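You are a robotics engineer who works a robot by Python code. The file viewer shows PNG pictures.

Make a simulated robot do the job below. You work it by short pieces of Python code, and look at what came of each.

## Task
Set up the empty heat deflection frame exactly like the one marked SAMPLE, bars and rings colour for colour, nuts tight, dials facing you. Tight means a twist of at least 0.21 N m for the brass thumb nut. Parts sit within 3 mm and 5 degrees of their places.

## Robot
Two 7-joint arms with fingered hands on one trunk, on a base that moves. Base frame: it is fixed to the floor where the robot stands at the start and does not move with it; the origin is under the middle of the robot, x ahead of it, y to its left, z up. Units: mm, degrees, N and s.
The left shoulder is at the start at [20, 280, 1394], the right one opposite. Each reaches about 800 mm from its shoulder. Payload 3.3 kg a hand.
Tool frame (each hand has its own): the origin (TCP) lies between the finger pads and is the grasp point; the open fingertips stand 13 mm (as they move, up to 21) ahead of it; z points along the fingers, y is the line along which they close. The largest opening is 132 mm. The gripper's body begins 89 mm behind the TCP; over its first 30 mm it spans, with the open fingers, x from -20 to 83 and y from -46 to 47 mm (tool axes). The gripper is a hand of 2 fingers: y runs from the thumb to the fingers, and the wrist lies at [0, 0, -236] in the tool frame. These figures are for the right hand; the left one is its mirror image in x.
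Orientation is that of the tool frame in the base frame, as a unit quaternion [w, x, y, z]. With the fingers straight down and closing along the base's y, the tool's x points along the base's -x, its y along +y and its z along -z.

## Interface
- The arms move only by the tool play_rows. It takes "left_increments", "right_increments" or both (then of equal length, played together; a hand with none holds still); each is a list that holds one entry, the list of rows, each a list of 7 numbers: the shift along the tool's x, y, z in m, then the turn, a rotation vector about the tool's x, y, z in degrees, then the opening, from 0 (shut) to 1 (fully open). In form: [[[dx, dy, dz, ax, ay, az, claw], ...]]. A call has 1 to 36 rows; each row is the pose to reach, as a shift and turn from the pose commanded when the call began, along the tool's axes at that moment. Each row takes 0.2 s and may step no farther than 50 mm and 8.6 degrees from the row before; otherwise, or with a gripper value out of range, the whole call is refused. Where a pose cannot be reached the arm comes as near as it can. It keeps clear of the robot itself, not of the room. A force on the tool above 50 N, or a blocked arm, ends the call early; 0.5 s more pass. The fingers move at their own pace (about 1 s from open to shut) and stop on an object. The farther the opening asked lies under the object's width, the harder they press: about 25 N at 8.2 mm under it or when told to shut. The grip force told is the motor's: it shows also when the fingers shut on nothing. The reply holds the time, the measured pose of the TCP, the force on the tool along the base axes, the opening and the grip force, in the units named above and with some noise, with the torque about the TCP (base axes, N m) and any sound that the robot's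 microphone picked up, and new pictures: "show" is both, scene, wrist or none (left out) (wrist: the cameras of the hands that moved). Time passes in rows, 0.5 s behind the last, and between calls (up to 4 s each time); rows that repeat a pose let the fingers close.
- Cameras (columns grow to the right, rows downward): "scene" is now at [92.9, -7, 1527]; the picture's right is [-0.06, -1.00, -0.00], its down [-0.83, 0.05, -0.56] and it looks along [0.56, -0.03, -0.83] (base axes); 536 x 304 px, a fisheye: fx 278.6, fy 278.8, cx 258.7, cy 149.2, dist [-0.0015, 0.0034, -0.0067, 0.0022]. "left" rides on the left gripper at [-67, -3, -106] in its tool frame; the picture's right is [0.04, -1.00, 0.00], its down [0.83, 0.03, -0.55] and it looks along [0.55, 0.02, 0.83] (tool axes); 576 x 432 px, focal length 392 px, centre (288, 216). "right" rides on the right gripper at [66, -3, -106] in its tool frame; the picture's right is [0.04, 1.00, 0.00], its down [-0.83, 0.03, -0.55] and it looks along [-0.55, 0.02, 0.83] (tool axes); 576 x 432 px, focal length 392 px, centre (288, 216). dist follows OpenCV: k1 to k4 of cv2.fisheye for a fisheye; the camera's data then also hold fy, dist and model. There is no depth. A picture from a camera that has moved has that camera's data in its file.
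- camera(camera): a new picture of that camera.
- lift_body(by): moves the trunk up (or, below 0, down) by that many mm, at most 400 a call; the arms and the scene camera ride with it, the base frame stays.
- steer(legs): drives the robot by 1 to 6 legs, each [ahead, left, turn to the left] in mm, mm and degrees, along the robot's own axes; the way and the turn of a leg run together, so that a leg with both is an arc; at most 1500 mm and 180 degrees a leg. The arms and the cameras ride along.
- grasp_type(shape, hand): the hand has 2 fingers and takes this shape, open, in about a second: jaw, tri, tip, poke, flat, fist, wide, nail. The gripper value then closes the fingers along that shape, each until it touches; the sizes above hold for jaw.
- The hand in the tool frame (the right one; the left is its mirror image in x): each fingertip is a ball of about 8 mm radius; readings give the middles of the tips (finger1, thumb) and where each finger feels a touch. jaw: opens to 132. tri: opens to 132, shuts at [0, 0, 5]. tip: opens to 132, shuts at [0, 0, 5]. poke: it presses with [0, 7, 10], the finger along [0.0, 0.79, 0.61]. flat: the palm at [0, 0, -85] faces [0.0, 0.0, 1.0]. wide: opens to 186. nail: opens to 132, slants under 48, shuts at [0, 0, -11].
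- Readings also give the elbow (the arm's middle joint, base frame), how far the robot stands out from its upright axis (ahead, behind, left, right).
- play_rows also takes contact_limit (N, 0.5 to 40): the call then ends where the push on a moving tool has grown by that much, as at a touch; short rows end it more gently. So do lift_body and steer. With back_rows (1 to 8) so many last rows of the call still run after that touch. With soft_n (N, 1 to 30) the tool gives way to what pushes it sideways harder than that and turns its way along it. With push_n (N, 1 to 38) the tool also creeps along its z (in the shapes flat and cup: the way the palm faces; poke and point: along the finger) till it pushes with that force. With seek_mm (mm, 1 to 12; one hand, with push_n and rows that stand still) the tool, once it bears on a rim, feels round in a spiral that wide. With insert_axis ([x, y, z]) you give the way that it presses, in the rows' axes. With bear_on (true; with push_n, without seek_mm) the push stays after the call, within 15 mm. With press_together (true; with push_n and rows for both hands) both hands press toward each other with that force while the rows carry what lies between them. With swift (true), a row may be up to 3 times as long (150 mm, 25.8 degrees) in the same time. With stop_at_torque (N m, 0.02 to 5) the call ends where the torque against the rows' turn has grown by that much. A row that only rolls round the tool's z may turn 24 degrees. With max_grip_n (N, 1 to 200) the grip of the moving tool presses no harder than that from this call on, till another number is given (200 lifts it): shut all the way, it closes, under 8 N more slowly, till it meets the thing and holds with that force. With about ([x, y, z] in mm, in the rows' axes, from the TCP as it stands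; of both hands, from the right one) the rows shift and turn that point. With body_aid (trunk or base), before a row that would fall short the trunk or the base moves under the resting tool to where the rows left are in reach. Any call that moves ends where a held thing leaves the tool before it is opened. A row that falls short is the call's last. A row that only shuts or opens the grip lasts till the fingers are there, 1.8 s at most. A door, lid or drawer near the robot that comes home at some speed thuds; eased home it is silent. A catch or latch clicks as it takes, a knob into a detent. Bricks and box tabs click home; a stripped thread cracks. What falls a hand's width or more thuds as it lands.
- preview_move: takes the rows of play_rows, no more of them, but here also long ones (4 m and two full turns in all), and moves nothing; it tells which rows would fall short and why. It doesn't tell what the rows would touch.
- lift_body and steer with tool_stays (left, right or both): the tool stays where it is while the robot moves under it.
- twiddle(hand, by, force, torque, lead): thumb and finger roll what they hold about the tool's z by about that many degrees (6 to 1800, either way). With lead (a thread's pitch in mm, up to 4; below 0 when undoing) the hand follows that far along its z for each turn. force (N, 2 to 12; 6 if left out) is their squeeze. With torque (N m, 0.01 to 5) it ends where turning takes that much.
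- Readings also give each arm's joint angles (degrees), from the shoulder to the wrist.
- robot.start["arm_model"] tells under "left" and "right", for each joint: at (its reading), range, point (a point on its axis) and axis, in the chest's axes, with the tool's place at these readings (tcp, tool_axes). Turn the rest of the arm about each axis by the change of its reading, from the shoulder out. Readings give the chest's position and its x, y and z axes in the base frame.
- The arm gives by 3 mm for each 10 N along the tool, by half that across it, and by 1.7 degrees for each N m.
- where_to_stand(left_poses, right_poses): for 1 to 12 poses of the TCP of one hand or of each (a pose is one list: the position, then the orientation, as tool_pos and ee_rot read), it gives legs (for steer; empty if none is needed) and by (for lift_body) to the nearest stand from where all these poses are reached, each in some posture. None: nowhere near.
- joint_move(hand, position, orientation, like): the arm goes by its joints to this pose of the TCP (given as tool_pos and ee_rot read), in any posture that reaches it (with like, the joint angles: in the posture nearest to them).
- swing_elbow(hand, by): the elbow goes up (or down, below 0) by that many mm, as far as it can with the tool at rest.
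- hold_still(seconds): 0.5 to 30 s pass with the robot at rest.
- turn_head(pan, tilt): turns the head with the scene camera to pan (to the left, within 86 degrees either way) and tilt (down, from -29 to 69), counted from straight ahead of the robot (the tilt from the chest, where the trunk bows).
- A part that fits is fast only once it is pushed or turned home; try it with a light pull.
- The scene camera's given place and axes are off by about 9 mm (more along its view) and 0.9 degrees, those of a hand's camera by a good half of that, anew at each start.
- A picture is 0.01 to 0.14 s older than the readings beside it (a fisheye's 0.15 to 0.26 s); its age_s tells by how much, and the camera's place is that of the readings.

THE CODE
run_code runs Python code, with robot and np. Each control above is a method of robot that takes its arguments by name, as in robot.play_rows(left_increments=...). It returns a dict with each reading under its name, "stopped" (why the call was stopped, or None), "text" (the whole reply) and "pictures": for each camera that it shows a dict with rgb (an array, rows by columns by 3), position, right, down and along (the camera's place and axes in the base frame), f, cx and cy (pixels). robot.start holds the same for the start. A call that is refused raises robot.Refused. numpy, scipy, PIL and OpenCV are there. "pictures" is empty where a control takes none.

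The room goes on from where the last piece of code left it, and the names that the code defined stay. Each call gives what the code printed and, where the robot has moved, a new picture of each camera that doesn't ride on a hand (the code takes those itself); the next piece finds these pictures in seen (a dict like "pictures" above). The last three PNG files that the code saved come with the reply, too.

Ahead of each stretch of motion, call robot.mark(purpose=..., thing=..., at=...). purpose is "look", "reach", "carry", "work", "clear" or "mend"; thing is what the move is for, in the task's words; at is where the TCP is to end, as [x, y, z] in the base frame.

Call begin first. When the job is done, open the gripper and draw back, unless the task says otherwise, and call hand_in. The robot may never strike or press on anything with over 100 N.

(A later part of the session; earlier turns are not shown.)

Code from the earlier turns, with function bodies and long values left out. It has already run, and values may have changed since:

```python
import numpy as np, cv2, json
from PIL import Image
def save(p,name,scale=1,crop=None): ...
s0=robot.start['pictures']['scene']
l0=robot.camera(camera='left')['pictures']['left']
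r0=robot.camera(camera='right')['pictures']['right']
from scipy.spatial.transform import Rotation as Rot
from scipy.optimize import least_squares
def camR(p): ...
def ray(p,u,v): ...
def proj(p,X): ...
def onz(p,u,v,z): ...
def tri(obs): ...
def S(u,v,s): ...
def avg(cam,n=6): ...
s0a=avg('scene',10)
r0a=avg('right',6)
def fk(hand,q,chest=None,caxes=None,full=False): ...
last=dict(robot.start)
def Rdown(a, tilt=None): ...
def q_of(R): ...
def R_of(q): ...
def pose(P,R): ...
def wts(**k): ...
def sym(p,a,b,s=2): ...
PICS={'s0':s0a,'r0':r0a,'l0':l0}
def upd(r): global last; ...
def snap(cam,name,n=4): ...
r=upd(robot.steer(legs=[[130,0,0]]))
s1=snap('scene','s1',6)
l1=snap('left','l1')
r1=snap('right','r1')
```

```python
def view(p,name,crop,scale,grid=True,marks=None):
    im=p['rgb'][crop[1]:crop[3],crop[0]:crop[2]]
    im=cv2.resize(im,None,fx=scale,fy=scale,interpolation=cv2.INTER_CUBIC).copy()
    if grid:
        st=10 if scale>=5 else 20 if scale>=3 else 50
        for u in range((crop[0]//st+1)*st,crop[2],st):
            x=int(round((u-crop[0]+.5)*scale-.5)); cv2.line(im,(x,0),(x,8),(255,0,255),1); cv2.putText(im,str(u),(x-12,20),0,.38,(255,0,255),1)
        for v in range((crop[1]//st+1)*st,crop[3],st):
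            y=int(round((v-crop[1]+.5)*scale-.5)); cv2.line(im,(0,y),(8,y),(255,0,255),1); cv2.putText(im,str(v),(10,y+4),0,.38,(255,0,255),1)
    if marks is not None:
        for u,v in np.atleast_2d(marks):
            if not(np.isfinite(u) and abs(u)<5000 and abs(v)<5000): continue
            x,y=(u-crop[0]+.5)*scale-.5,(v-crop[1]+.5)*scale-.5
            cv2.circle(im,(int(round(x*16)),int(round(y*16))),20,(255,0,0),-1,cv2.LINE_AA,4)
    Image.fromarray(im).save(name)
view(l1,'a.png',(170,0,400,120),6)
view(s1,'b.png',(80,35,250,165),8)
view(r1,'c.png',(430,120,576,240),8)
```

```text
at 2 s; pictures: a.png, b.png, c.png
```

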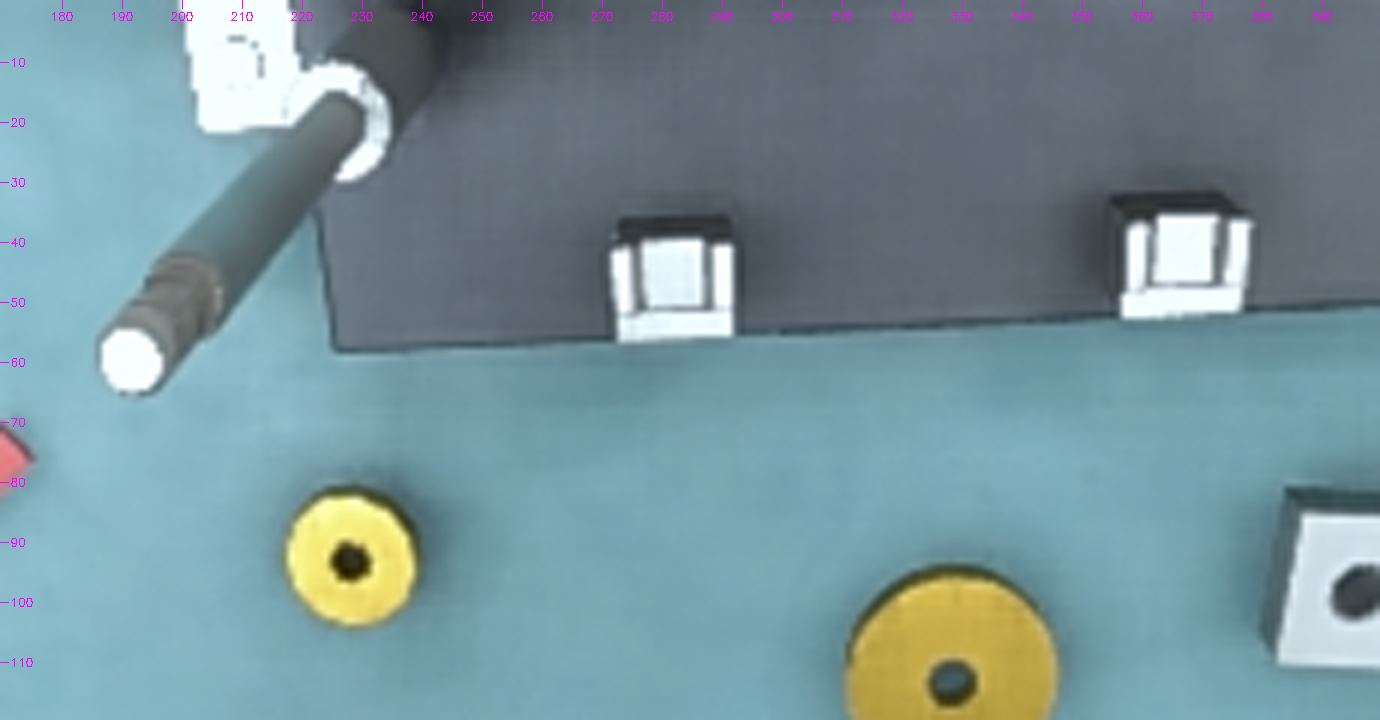

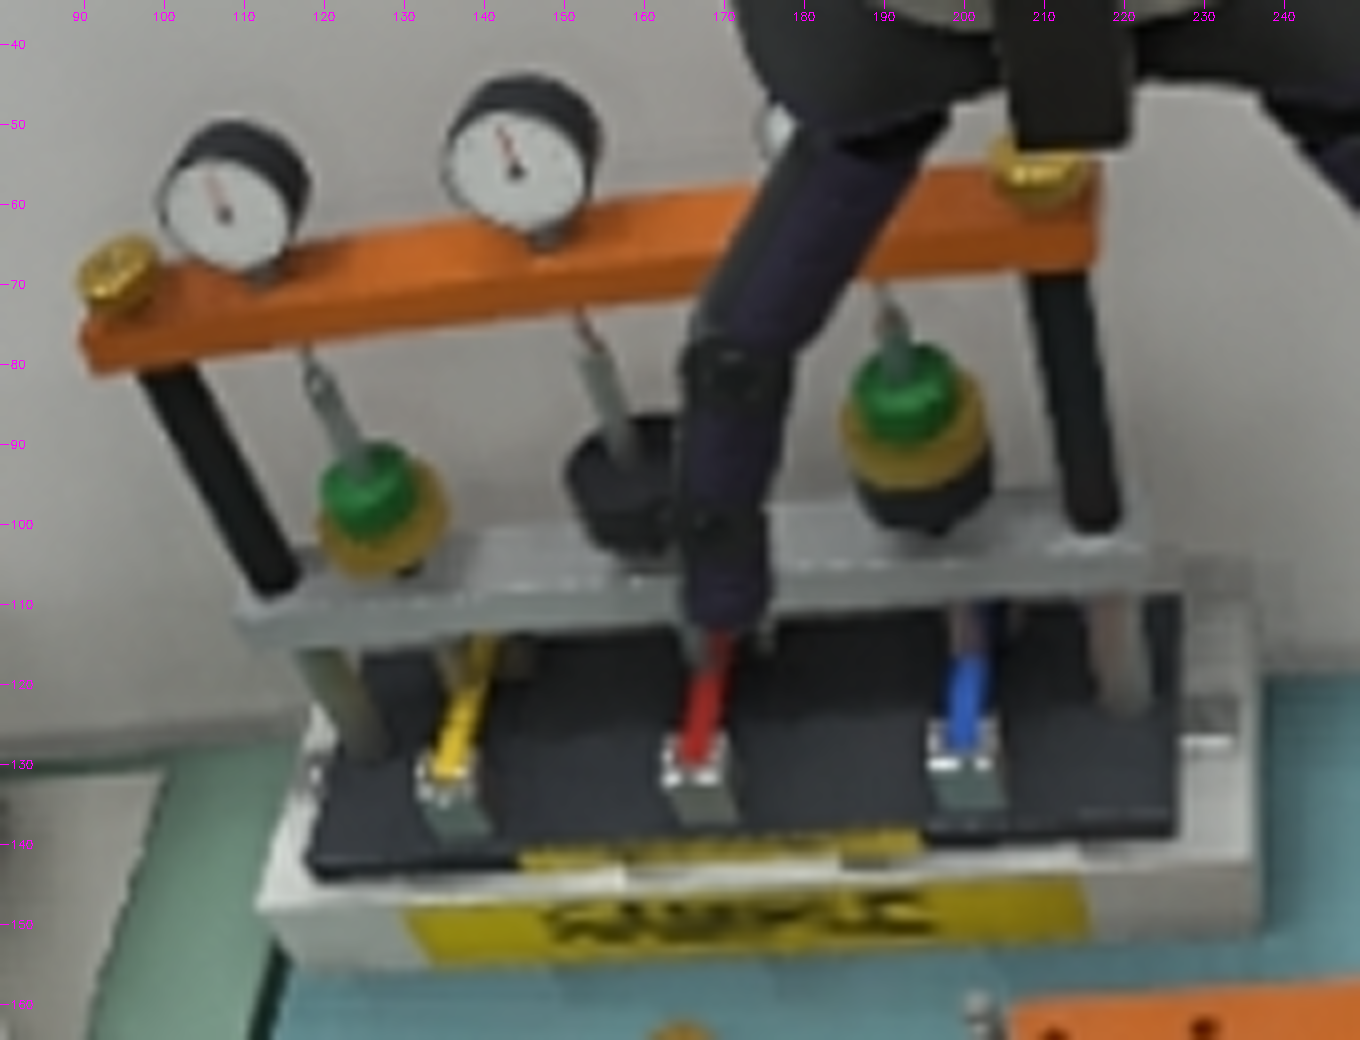

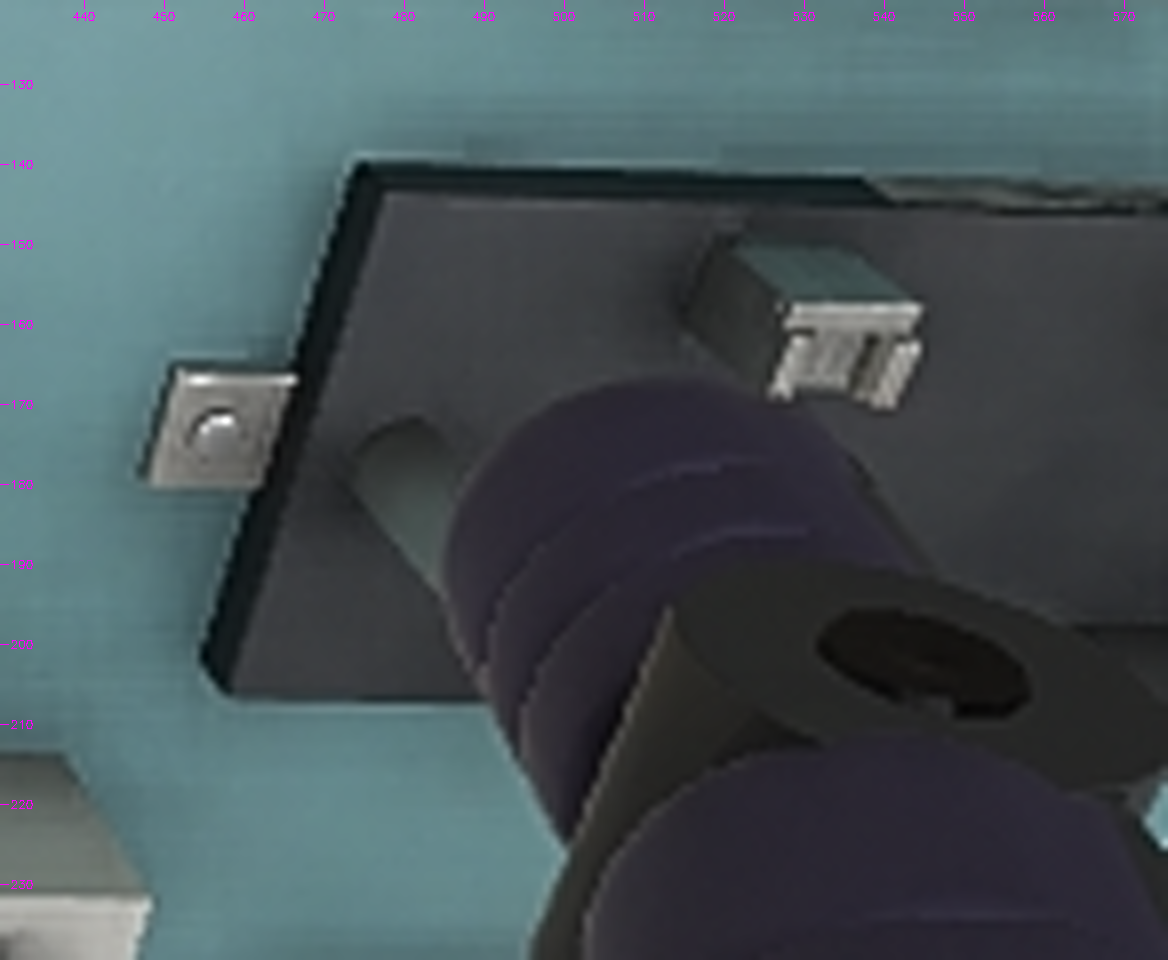

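```python
from scipy.ndimage import map_coordinates, gaussian_filter
from scipy.sparse import lil_matrix
CAL={c:np.zeros(6) for c in('scene','left','right')}   # dt (cam axes, mm), rotvec (deg)
PN={}
def ortho(R):
    U,_,V=np.linalg.svd(R);return U@V
def corr(p,cal=None,pn=None):
    cal=CAL[p['cam']] if cal is None else cal
    R=p.setdefault('R0',ortho(camR(p))); q=dict(p)
    pos=p['position']+R@cal[:3]; R2=R@Rot.from_rotvec(np.radians(cal[3:6])).as_matrix()
    if pn is not None:
        Rn=Rot.from_rotvec(np.radians(pn[3:])).as_matrix()
        piv=p['position']+(R[:,2]*125 if p['cam']!='scene' else 0)
        pos=piv+Rn@(pos-piv)+pn[:3]; R2=Rn@R2
    q['position']=pos;q['right'],q['down'],q['along']=R2.T
    return q
def C(n): return corr(PICS[n],None,PN.get(n))
OBS={}  # (point,pic)->(u,v,sig)
PTS={}
def add(pic,s=1,sig=.6,**k):
    for n,(u,v) in k.items(): OBS[(n,pic)]=(*(S(u,v,s) if s!=1 else (u,v)),sig)
EXTRA=[]  # functions (pts,cal)->list of residuals
def ba(verbose=True):
    names=sorted({n for n,_ in OBS}); names=[n for n in names if sum(1 for a,_ in OBS if a==n)>=2]
    pics=sorted({p for n,p in OBS if n in names}); cams=['scene','left','right']
    for n in names:
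        if n not in PTS: PTS[n]=tri([(C(p),*OBS[(a,p)][:2]) for a,p in OBS if a==n])[0]
    x0=np.r_[np.concatenate([CAL[c] for c in cams]),np.concatenate([PN.get(p,np.zeros(6)) for p in pics]),np.concatenate([PTS[n] for n in names])]
    byp={p:[n for n in names if (n,p) in OBS] for p in pics}
    ob={p:np.array([OBS[(n,p)] for n in byp[p]]) for p in pics}; ix={p:[names.index(n) for n in byp[p]] for p in pics}
    def un(x): return {c:x[6*i:6*i+6] for i,c in enumerate(cams)},x[18:18+6*len(pics)].reshape(-1,6),x[18+6*len(pics):].reshape(-1,3)
    def res(x):
        cal,pn,P=un(x);o=[]
        for i,p in enumerate(pics):
            e=((np.atleast_2d(proj(corr(PICS[p],cal[PICS[p]['cam']],pn[i]),P[ix[p]]))-ob[p][:,:2])/ob[p][:,2:]).ravel()
            o.append(np.sign(e)*np.sqrt(2*4*(np.sqrt(1+e*e/4)-1)))
        for i,p in enumerate(pics):
            o.append(pn[i]/(np.array([.25]*3+[.07]*3) if PICS[p]['cam']!='scene' else np.array([.7]*3+[.1]*3)))
        o.append(cal['scene']/[5,5,8,.6,.6,.6])
        for c in('left','right'): o.append(cal[c]/[3,3,4,.35,.35,.35])
        d={n:P[i] for i,n in enumerate(names)}
        for f in EXTRA: o.append(np.atleast_1d(f(d,cal)))
        return np.concatenate(o)
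    s=least_squares(res,x0,method='lm' ,max_nfev=len(x0)*12)
    cal,pn,P=un(s.x)
    for c in cams: CAL[c]=cal[c].copy()
    for i,p in enumerate(pics): PN[p]=pn[i].copy()
    for i,n in enumerate(names): PTS[n]=P[i].copy()
    cov=np.linalg.inv(s.jac.T@s.jac); sd=np.sqrt(np.diag(cov)); sc,_,sP=un(sd)
    print('cost',round(2*s.cost,1),'dof',len(s.fun)-len(x0))
    for c in cams: print(c,CAL[c],'+-',sc[c])
    if verbose:
        for i,n in enumerate(names): print(n,PTS[n],'+-',sP[i])
    for (n,p),o in OBS.items():
        if n in names:
            e=proj(C(p),PTS[n])-o[:2]
            if np.linalg.norm(e)>3*o[2]: print('  bad',n,p,e)
add('s0',3,greenR=(1191,508),blackR=(1088,470),sv5=(1198,596),sv4=(1148,596),sv3=(1049,597),sv2=(944,597),sv1=(884,596),or5=(928,364),or4=(879,368),or3=(787,373),or2=(692,380),dial3=(1183,366),dial2=(1119,367),dial1=(1049,368),rod3=(1172,239),rod2=(1106,237),rod1=(1036,234),slF=(1265,320),slB=(1235,265),tabR=(1007,491),yelM=(786,625),yelL=(412,557),nutF=(637,594),nutB=(512,393),greenL=(411,420),postL=(621,318),sdial1=(373,95),sdial2=(471,80))
add('s1',3,greenR=(1228,631),blackR=(1122,595),sv5=(1232,732),sv4=(1180,736),sv3=(1077,741),sv2=(965,744),sv1=(901,744),or5=(949,472),or4=(896,476),or3=(794,484),or2=(691,491),or1=(635,495),rod3=(1220,336),rod2=(1150,335),rod1=(1075,335),slF=(1314,424),slB=(1285,358),tabR=(1033,616),yelM=(795,777),yelL=(391,690),nutF=(632,740),nutB=(494,502),greenL=(385,529),blackB=(842,408),postL=(607,483),sdial1=(324,185),sdial2=(432,169))
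add('r0',2,greenR=(649,452),blackR=(772,503),sv5=(699,347),sv4=(770,355),sv3=(897,369),or5=(894,625),or4=(951,624),dial3=(637,627),dial2=(731,627),dial1=(824,628),rod3=(634,794),rod2=(728,794),rod1=(822,796),slF=(516,685),slB=(517,748),tabR=(871,490),blackB=(972,685))
add('r1',2,greenR=(665,294),blackR=(803,359),sv5=(725,155),sv4=(806,167),sv3=(951,186),sv2=(1092,205),or5=(935,513),or4=(997,512),dial3=(651,493),dial2=(757,495),dial1=(862,497),rod3=(647,683),rod2=(754,684),rod1=(860,686),slF=(514,556),slB=(514,638),tabR=(914,347))
add('l1',2,yelL=(94,135),nutF=(457,187),yelM=(657,227),sv1=(793,197),sv2=(875,201),sv3=(1022,208),postL=(384,119))
add('l0',2,yelM=(660,1))
import time;t=time.time();ba();print(time.time()-t)
```

```text
cost 28.1 dof 105
scene [-1.51 -1.64  1.26  0.08 -0.58 -0.46] +- [3.2  3.6  3.14 0.31 0.29 0.23]
left [ 0.07  0.43  4.59 -0.12 -0.1  -0.04] +- [2.41 2.59 2.89 0.3  0.24 0.27]
right [-0.55  1.9  -1.47 -0.08 -0.02  0.12] +- [2.62 2.59 2.97 0.24 0.26 0.23]
blackB [716.71 -88.12 870.84] +- [4.81 3.54 5.53]
blackR [ 497.8  -324.46  871.43] +- [3.32 3.08 4.31]
dial1 [ 572.39 -282.93  936.45] +- [3.62 3.04 4.35]
dial2 [ 573.4  -357.92  936.7 ] +- [3.71 3.06 4.46]
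dial3 [ 575.3  -433.13  936.47] +- [3.9  3.14 4.7 ]
greenL [599.29 360.55 866.91] +- [11.15  9.94 16.72]
greenR [ 453.29 -429.08  866.37] +- [3.3  3.17 4.42]
nutB [625.15 248.61 869.35] +- [11.69  7.42 16.67]
nutF [396.47 106.18 868.52] +- [3.2  3.24 4.92]
or2 [629.68  59.2  869.64] +- [11.49  3.87 16.29]
or3 [630.45 -36.54 873.43] +- [11.41  3.45 16.06]
or4 [ 636.79 -132.18  867.26] +- [3.92 3.24 4.85]
or5 [ 639.63 -184.17  867.45] +- [3.9  3.22 4.8 ]
postL [ 489.2    85.55 1112.77] +- [2.66 2.65 3.49]
rod1 [ 682.21 -280.93 1012.15] +- [3.77 2.96 4.07]
rod2 [ 683.11 -356.21 1011.63] +- [3.85 3.03 4.12]
rod3 [ 682.89 -431.89 1013.2 ] +- [4.   3.13 4.23]
sdial1 [ 724.6   323.71 1180.88] +- [15.66 10.04 10.58]
sdial2 [ 725.43  229.83 1180.1 ] +- [16.36  7.82 10.99]
slB [ 683.5  -527.71  975.44] +- [4.39 3.45 4.7 ]
slF [ 602.45 -527.79  975.71] +- [3.88 3.29 4.45]
sv1 [ 383.02 -107.51  871.73] +- [3.06 2.98 4.29]
sv2 [ 378.46 -159.94  871.58] +- [3.03 2.94 3.85]
sv3 [ 370.1  -254.96  871.21] +- [3.02 2.95 3.79]
sv4 [ 361.45 -350.3   872.41] +- [3.05 3.02 3.98]
sv5 [ 356.23 -402.42  873.15] +- [3.06 3.06 4.06]
tabR [ 490.47 -240.46  858.99] +- [3.31 3.07 4.32]
yelL [436.62 325.45 868.54] +- [3.49 4.69 6.26]
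yelM [363.81 -22.29 863.71] +- [3.08 2.99 4.43]
2.7491040229797363
at 2 s; pictures: none, as the robot has not moved
```

```python
from scipy.spatial.transform import Slerp
CLAW={'left':1.0,'right':1.0}
def cur(h): return np.array(last[h+'_tool_pos'],float),R_of(last[h+'_ee_rot'])
def RH(a,lean=0,roll=0):
    # z down, tool x at heading a; lean about tool y (lean>0: fingers swing toward tool +x), roll about tool x
    return Rdown(a)@Rot.from_euler('YX',[lean,roll],degrees=True).as_matrix()
def dense(h,wps,rad=40,start=None):
    P0,R0=start or cur(h); Ps=[P0];Rs=[R0];Cs=[CLAW[h]]
    for w in wps:
        Ps.append(np.array(w[0],float) if w[0] is not None else Ps[-1]);Rs.append(w[1] if len(w)>1 and w[1] is not None else Rs[-1]);Cs.append(w[2] if len(w)>2 and w[2] is not None else Cs[-1])
    n=len(Ps)-1; ts=np.linspace(0,n,n*200+1); Ps=np.array(Ps)
    P=np.array([np.interp(ts,range(n+1),Ps[:,k]) for k in range(3)]).T
    L=np.linalg.norm(np.diff(Ps,axis=0),axis=1)
    for i in range(1,n):
        ri=rad[i-1] if np.ndim(rad) else rad
        if min(L[i-1],L[i])<1e-6 or ri<=0: continue
        a=min(ri/L[i-1],.5);b=min(ri/L[i],.5)
        A=Ps[i]+(Ps[i-1]-Ps[i])*a;B=Ps[i]+(Ps[i+1]-Ps[i])*b
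        m=(ts>=i-a)&(ts<=i+b); s=np.where(ts[m]<i,(ts[m]-i+a)/a/2,.5+(ts[m]-i)/b/2)[:,None]
        P[m]=(1-s)**2*A+2*s*(1-s)*Ps[i]+s*s*B
    return P,Slerp(range(n+1),Rot.from_matrix(np.array(Rs)))(ts),np.interp(ts,range(n+1),Cs)
def sample(D,v=42,w=7.8,N=None,ramp=2.5):
    P,R,Cl=D
    d=np.linalg.norm(np.diff(P,axis=0),axis=1)/v; a=np.degrees((R[:-1].inv()*R[1:]).magnitude())/w
    c=np.r_[0,np.cumsum(np.maximum(np.maximum(d,a),np.abs(np.diff(Cl))*4)+1e-9)]
    def prof(n):
        k=np.arange(n)+.5; return np.minimum(1,np.minimum(k+.3,n-k)/ramp)
    n=1
    while prof(n).sum()<c[-1]: n+=1
    if N is None: return n
    n=N; s=np.cumsum(prof(n)); s=s/s[-1]*c[-1]; x=np.interp(s,c,np.arange(len(c)))
    x=np.clip(x,0,len(c)-1)
    Pn=np.array([np.interp(x,np.arange(len(c)),P[:,k]) for k in range(3)]).T
    return Pn,Slerp(np.arange(len(c)),R)(x).as_matrix(),np.interp(x,np.arange(len(c)),Cl)
def torows(h,T):
    P0,R0=cur(h)
    return [[*map(float,R0.T@(p-P0)/1000),*map(float,np.degrees(Rot.from_matrix(R0.T@R).as_rotvec())),float(np.clip(c,0,1))] for p,R,c in zip(*T)]
def brief(r,hands=('left','right')):
    print('t',r.get('time'),'stopped:',r.get('stopped'))
    for h in hands:
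        if h+'_tool_pos' in r:
            R=R_of(r[h+'_ee_rot'])
            print(' ',h,r[h+'_tool_pos'],'head %.2f'%np.degrees(np.arctan2(R[1,0],R[0,0])),'z',np.round(R[:,2],3).tolist(),'F',r[h+'_contact_force'],'T',r[h+'_torque'],'open',r[h+'_opening'],'grip',r[h+'_finger_force'],'q',r[h+'_joint angles'])
    known=('time','stopped','text','pictures','trunk travel left (down, up)','robot x, y, heading','stands out','chest position','chest axes','head pan, tilt')
    kn=('tool_pos','ee_rot','contact_force','torque','opening','finger_force','shape','fingertips','joint angles','elbow')
    for line in r['text'].split('\n'):
        k=line.split(':')[0]
        if k in known or any(k==h+'_'+x for h in('left','right') for x in kn): continue
        print('  |',line)
def go(left=None,right=None,v=42,w=7.8,rad=40,dry=False,hold=0,check=True,**kw):
    Ds={h:dense(h,wp,rad) for h,wp in(('left',left),('right',right)) if wp is not None}
    N=max(sample(D,v,w) for D in Ds.values())
    Ts={h:sample(D,v,w,N) for h,D in Ds.items()}
    if hold: Ts={h:tuple(np.concatenate([a,np.repeat(a[-1:],hold,0)]) for a in T) for h,T in Ts.items()}; N+=hold
    if dry or check:
        k=np.unique(np.linspace(0,N-1,min(N,36)).round().astype(int))
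        pr=robot.preview_move(**{h+'_increments':[torows(h,tuple(a[k] for a in T))] for h,T in Ts.items()})
        ok=pr['text'].startswith('every row is in reach')
        if dry or not ok:
            print('rows',N,pr['text'])
            if not dry: raise RuntimeError('not in reach; nothing moved')
            return Ts
    parts=int(np.ceil(N/36)); 
    for ix in np.array_split(np.arange(N),parts):
        r=upd(robot.play_rows(**{h+'_increments':[torows(h,tuple(a[ix] for a in T))] for h,T in Ts.items()},**kw))
        for h,T in Ts.items(): CLAW[h]=float(T[2][ix[-1]])
        if r['stopped']: break
    brief(r,tuple(Ds)); return r
ZT=852
for n,pts in {'red':[(268,225),(345,147)]}.items(): print(n,[onz(C('l1'),*S(*p,2),ZT+4) for p in pts])
print('yel',[onz(C('r1'),*S(*p,2),ZT+4) for p in [(656,114),(604,230)]])
print('blue',[onz(C('r1'),*S(*p,2),ZT+4) for p in [(664,611),(712,616)]],[onz(C('s1'),*S(*p,3),ZT+4) for p in [(1070,364),(1127,369)]],[onz(C('r0'),*S(*p,2),ZT+4) for p in [(636,701),(700,707)]])
print('table back',onz(C('r1'),*S(950,636,2),ZT),onz(C('r1'),*S(580,628,2),ZT),onz(C('r0'),*S(580,717,2),ZT),onz(C('s1'),*S(900,352,3),ZT))
print('table front',onz(C('r1'),*S(484,68,2),ZT),onz(C('l1'),*S(30,320,2),ZT))
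Lw=[([440,130,1240],RH(155)),([398,205,1130],RH(128))]
Rw=[([335,-480,1230],RH(260)),([372,-460,1130],RH(339.4))]
T=go(left=Lw,right=Rw,dry=True,rad=80)
```

```text
red [array([372.3 , 238.25, 856.  ]), array([420.69, 176.22, 856.  ])]
yel [array([ 337.56, -445.72,  856.  ]), array([ 413.13, -473.76,  856.  ])]
blue [array([ 774.83, -395.69,  856.  ]), array([ 779.67, -349.94,  856.  ])] [array([ 777.93, -347.04,  856.  ]), array([ 769.59, -414.6 ,  856.  ])] [array([ 772.69, -413.05,  856.  ]), array([ 779.72, -346.14,  856.  ])]
table back [ 802.17 -115.04  852.  ] [ 805.   -472.92  852.  ] [ 806.22 -469.23  852.  ] [ 803.27 -160.01  852.  ]
table front [ 316.11 -553.08  852.  ] [307.4  431.56 852.  ]
rows 23 every row is in reach
left fingertips at the last pose, as now bent (base frame): [[455.0, 252.0, 1127.0], [337.0, 160.0, 1127.0]]
right fingertips at the last pose, as now bent (base frame): [[344.0, -528.0, 1127.0], [396.0, -390.0, 1127.0]]
at 2 s; pictures: scene
```

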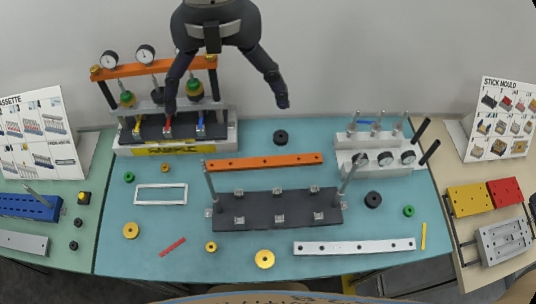

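```python
robot.mark(purpose='reach',thing='red bar (left hand) and yellow bar (right hand)',at=[398,205,1130])
r=upd(robot.grasp_type(shape='nail',hand='left'))
r=upd(robot.grasp_type(shape='nail',hand='right'))
print(r['left_fingertips'],r['right_fingertips'],r['left_opening'])
Lw=[([440,130,1240],RH(155),.7),([398,205,1130],RH(128),.3)]
Rw=[([335,-480,1230],RH(260),.7),([372,-460,1130],RH(339.4),.3)]
r=go(left=Lw,right=Rw,rad=80)
print(r['left_fingertips'],r['right_fingertips'])
s2=snap('scene','s2',6);l2=snap('left','l2');r2=snap('right','r2')
save(s2,'a.png',3);save(l2,'b.png',2);save(r2,'c.png',2)
```

```text
[[0.0, 74.2, 4.7], [0.1, -75.1, 5.7]] [[0.1, 73.4, 5.5], [-0.2, -74.4, 5.4]] 131.8
t 9.6 stopped: None
  left [396.3, 207.5, 1132.7] head 127.95 z [-0.001, -0.002, -1.0] F [0.1, -0.5, -0.6] T [-0.02, 0.0, -0.02] open 40.1 grip 0.1 q [125.9, 25.4, -122.5, 138.1, -56.3, 10.6, -125.7]
  right [371.5, -459.9, 1132.3] head -20.51 z [-0.002, 0.0, -1.0] F [-0.3, 0.5, 0.0] T [0.02, -0.01, -0.02] open 39.5 grip 0.0 q [124.8, -3.1, 113.5, 131.1, 52.1, 13.4, -104.7]
  | left joints allow a turn about the tool's z of: [40.0, -290.0]
  | right joints allow a turn about the tool's z of: [270.0, -70.0]
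[[0.2, 28.2, -10.9], [-0.3, -28.4, -10.3]] [[0.0, 27.0, -10.8], [0.0, -27.7, -11.5]]
at 10 s; pictures: scene, a.png, b.png, c.png
```

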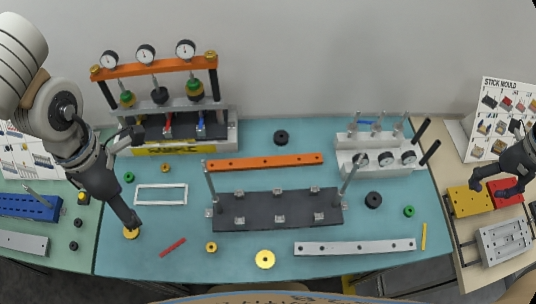

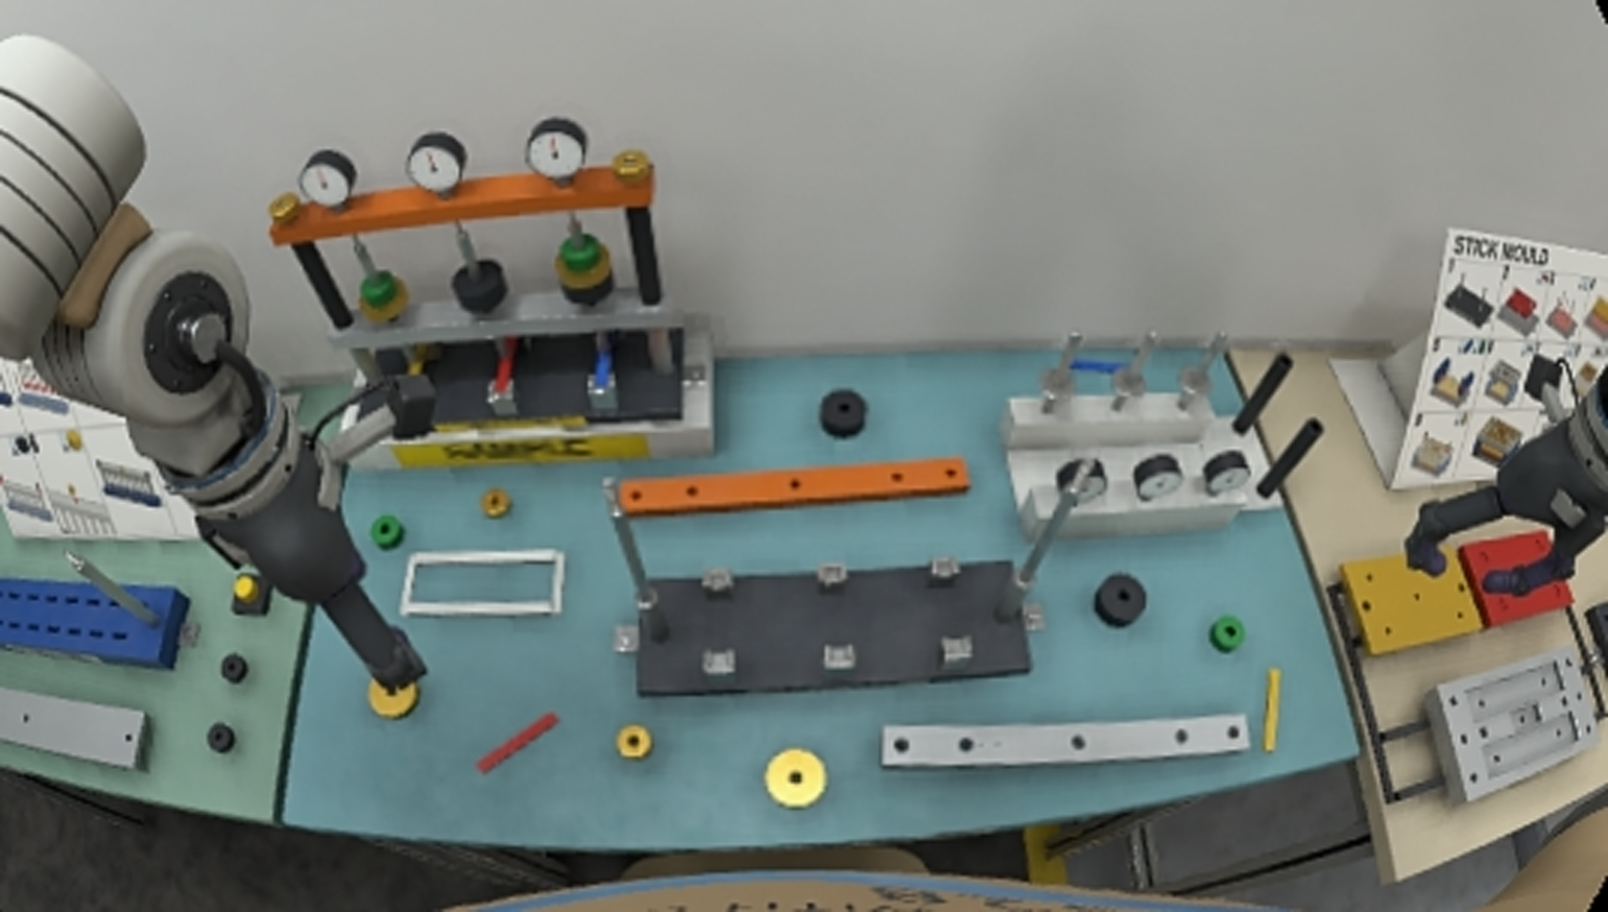

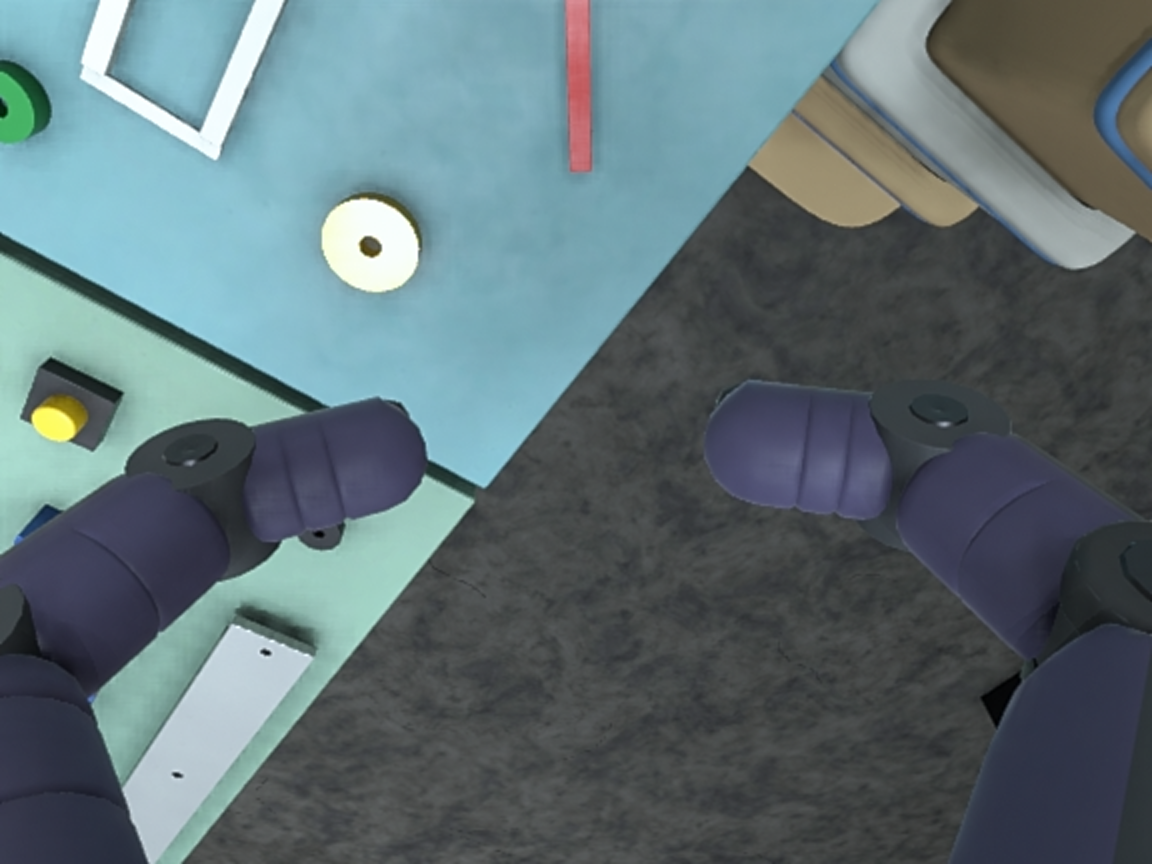

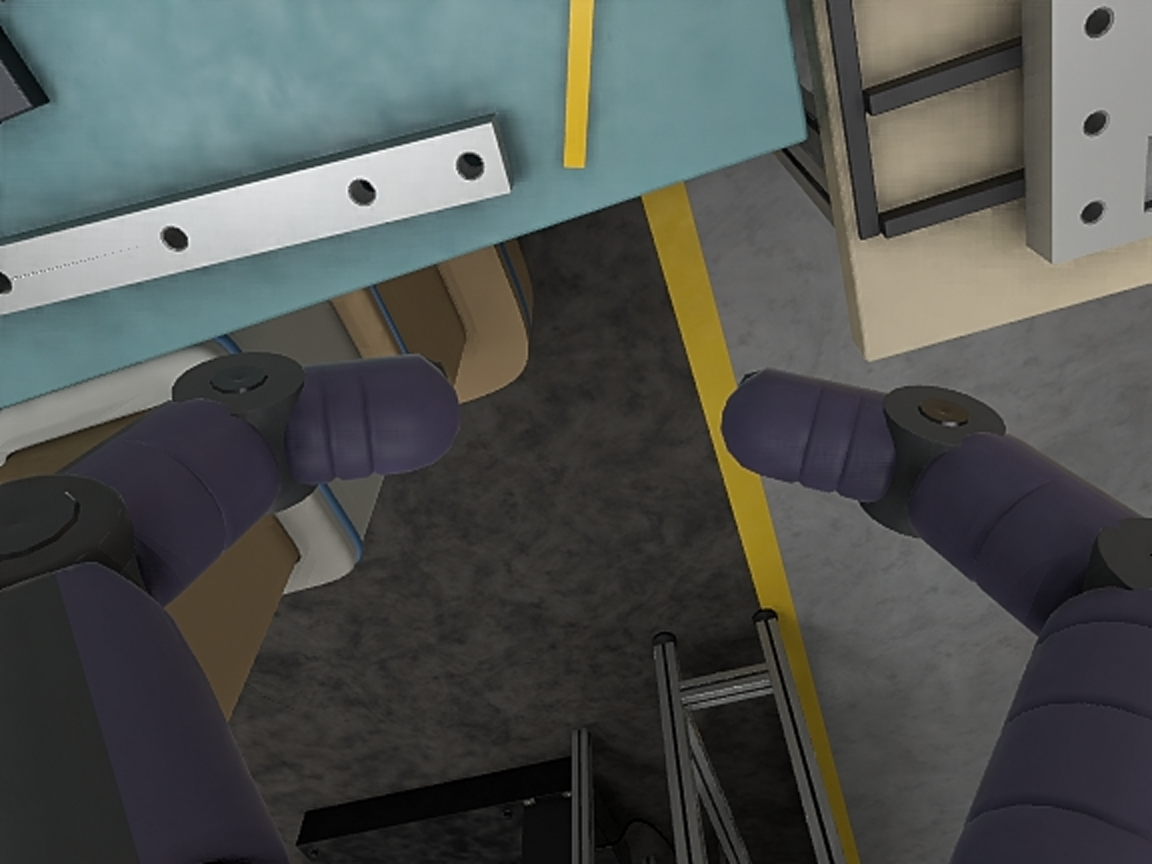

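```python
robot.mark(purpose='reach',thing='red bar (left hand) and yellow bar (right hand)',at=[396,207,1002])
r=upd(robot.lift_body(by=-130));brief(r);print(r['chest position'],r['stands out'])
s3=snap('scene','s3',6);l3=snap('left','l3');r3=snap('right','r3')
save(s3,'a.png',3);save(l3,'b.png',2);save(r3,'c.png',2)
```

```text
t 11.8 stopped: None
  left [396.9, 206.6, 1002.9] head 127.95 z [-0.001, -0.002, -1.0] F [-0.4, -0.5, 0.1] T [0.02, -0.01, 0.02] open 40.1 grip 0.0 q [104.8, 31.5, -93.3, 138.7, -83.5, 10.9, -124.8]
  right [371.7, -459.8, 1001.4] head -20.51 z [-0.002, 0.0, -1.0] F [-0.9, 0.9, -1.3] T [0.0, 0.0, 0.01] open 39.5 grip 0.0 q [107.4, -7.2, 94.3, 130.8, 77.4, 11.2, -103.6]
[138.7, 0.5, 1263.2] [379.0, 294.0, 467.0, 533.0]
at 12 s; pictures: scene, a.png, b.png, c.png
```

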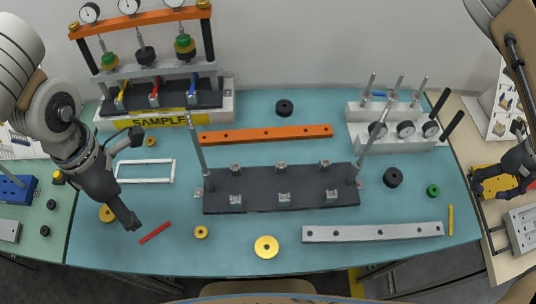

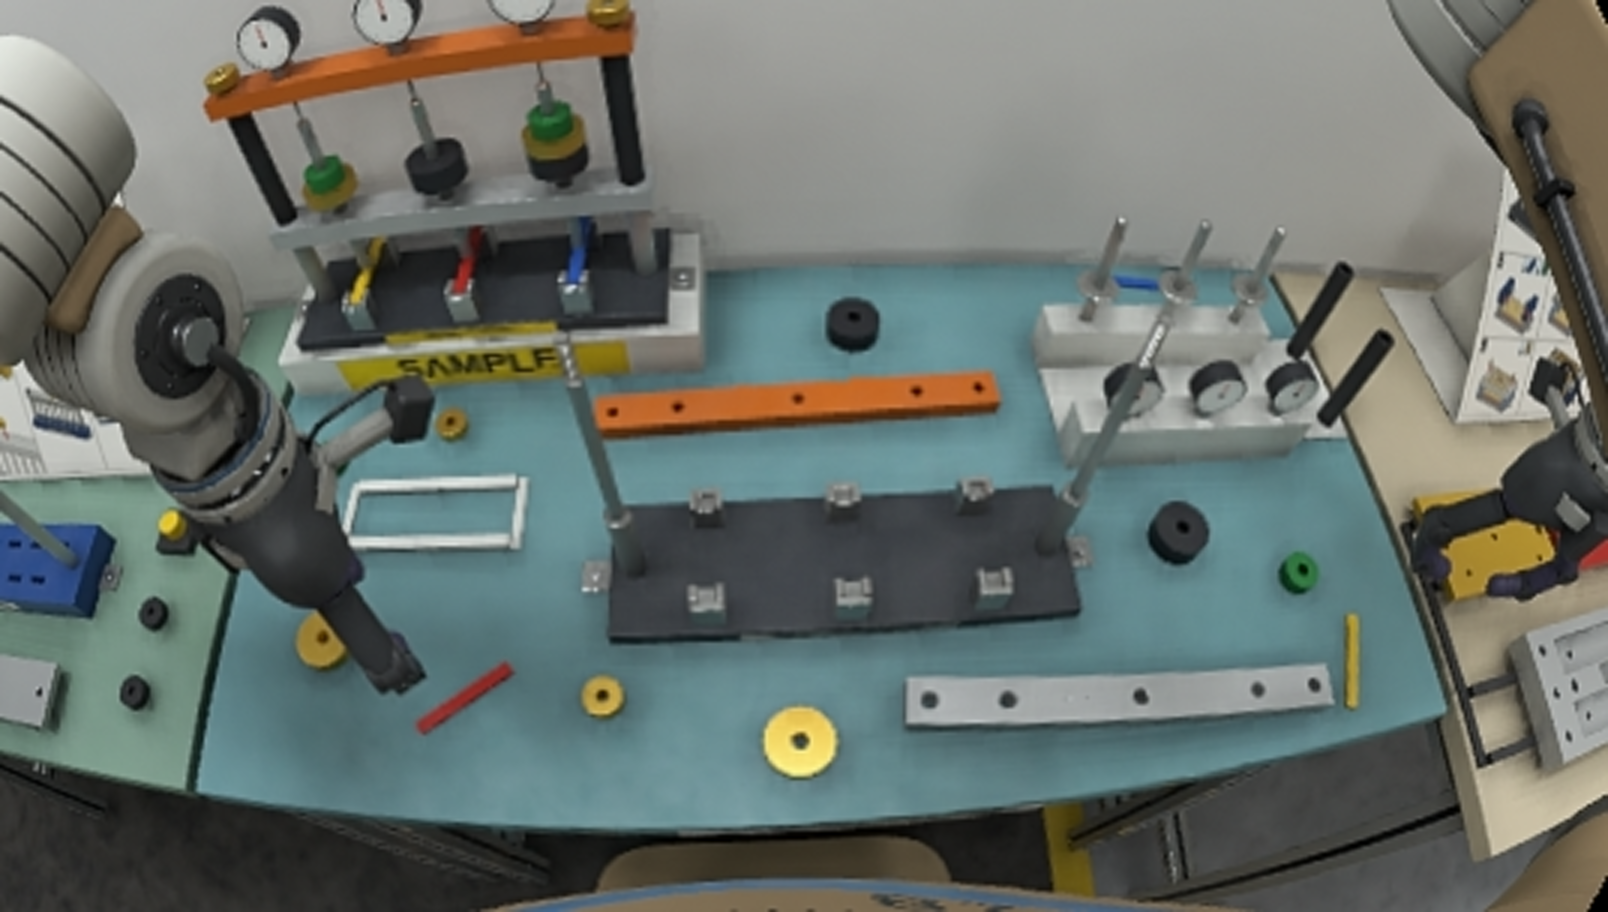

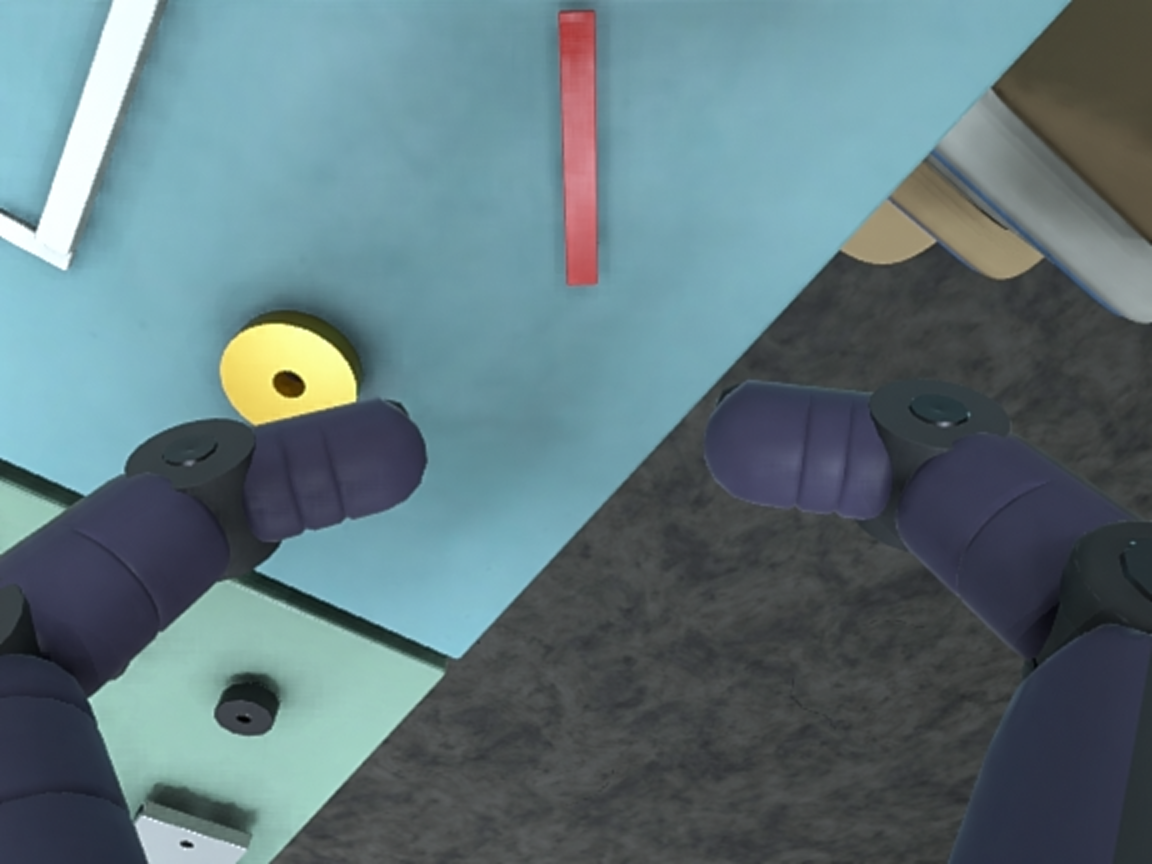

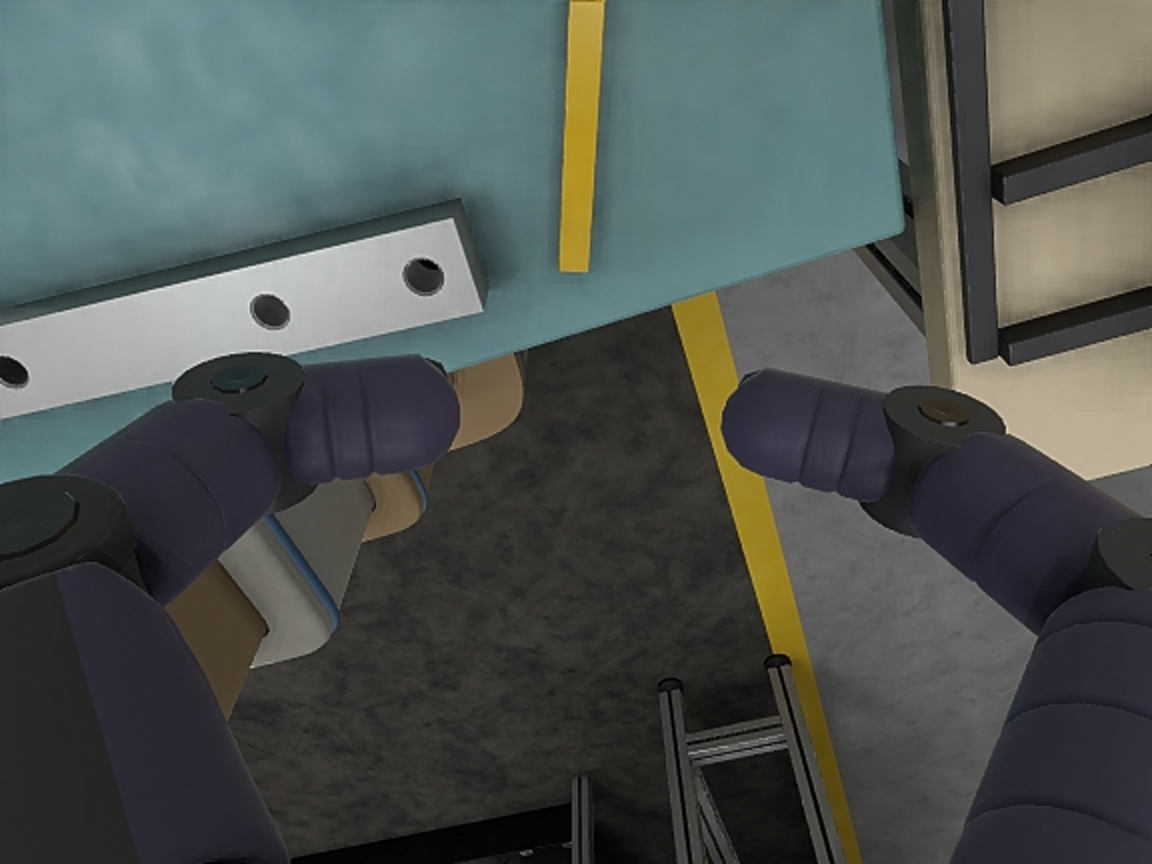

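```python
def samp(p,uv):
    im=p['rgb'].astype(float)
    return np.stack([map_coordinates(im[...,k],[uv[...,1],uv[...,0]],order=1,mode='nearest') for k in range(3)],-1)
def edges(p,uv,nrm,w=2.5,pol=0):
    t=np.arange(-w-1,w+1.001,.25); pts=uv[:,None,:]+nrm[:,None,:]*t[None,:,None]
    I=samp(p,pts); from scipy.ndimage import gaussian_filter1d
    G=gaussian_filter1d(I,2.2,axis=1,order=1,mode='nearest')*4
    g=np.linalg.norm(G,axis=2) if pol==0 else np.maximum(0,pol*G.mean(2))*1.7
    g=g[:,3:-3];t=t[3:-3]; k=np.clip(g.argmax(1),1,g.shape[1]-2); i=np.arange(len(k))
    a,b,c=g[i,k-1],g[i,k],g[i,k+1]; off=np.clip(.5*(a-c)/np.where(abs(a-2*b+c)<1e-9,-1e-9,a-2*b+c),-1,1)
    E=uv+nrm*(t[k]+off*.25)[:,None]; H,W=p['rgb'].shape[:2]
    ok=(E[:,0]>1)&(E[:,0]<W-2)&(E[:,1]>1)&(E[:,1]<H-2)&(k>1)&(k<g.shape[1]-2)
    return E,b*ok
def rays(p,uv): return np.array([ray(p,*x) for x in uv])
def fitcirc(p,X,r,w=2.5,pol=0,ang=(0,360),fixr=False,n=60,it=3):
    X=np.array(X,float); th=np.radians(np.linspace(*ang,n,endpoint=False)); U=np.c_[np.cos(th),np.sin(th),0*th]
    for k in range(it):
        uv=proj(p,X+r*U); tg=proj(p,X+r*(U+.01*np.c_[-U[:,1],U[:,0],0*th]))-uv; nr=np.c_[tg[:,1],-tg[:,0]]; nr/=np.linalg.norm(nr,axis=1)[:,None]
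        nr*=np.sign(((uv-proj(p,X))*nr).sum(1))[:,None]
        E,s=edges(p,uv,nr,w if k==0 else min(w,1.5),pol); m=s>max(3,.25*np.percentile(s,80))
        if m.sum()<8: return None
        D=rays(p,E[m]); Q=p['position']+D*((X[2]-p['position'][2])/D[:,2])[:,None]; sc=np.linalg.norm(X-p['position'])/p['f']
        f=lambda x:(np.hypot(Q[:,0]-x[0],Q[:,1]-x[1])-(r if fixr else x[2]))/sc
        o=least_squares(f,[X[0],X[1],r],loss='cauchy',f_scale=.3); X[:2]=o.x[:2]; r=r if fixr else o.x[2]
    return dict(X=X,r=r,uv=proj(p,X),rms=float(np.median(abs(o.fun))),n=int(m.sum()),E=E[m])
def fitball(p,c,r,ang,w=3):
    c=np.array(c,float); th=np.radians(np.linspace(*ang,50)); nr=np.c_[np.cos(th),np.sin(th)]
    E,s=edges(p,c+r*nr,nr,w); m=s>3; D=rays(p,E[m])
    o=least_squares(lambda x:(np.arccos(D@ray(p,x[0],x[1]))-x[2]/p['f'])*p['f'],[*c,r],loss='cauchy',f_scale=.3)
    return o.x,np.median(abs(o.fun)),E[m]
def intool(p,h,X):
    P,R=cur(h); return P+R@np.array(X)
for nm,h in(('l3','left'),('r3','right')):
    p=C(nm); tips=last[h+'_fingertips']; print(h,tips,[proj(p,intool(p,h,t)) for t in tips])
view(l3,'a.png',(140,180,440,280),5,marks=[proj(C('l3'),intool(0,'left',t)) for t in last['left_fingertips']])
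view(r3,'b.png',(140,160,440,260),5,marks=[proj(C('r3'),intool(0,'right',t)) for t in last['right_fingertips']])
view(s3,'c.png',(170,95,410,225),6)
```

```text
left [[0.2, 28.2, -10.9], [-0.3, -28.4, -10.3]] [array([190.11, 227.47]), array([390.02, 217.93])]
right [[0.0, 27.0, -10.8], [0.0, -27.7, -11.5]] [array([381.06, 222.67]), array([197.16, 218.12])]
at 12 s; pictures: a.png, b.png, c.png
```

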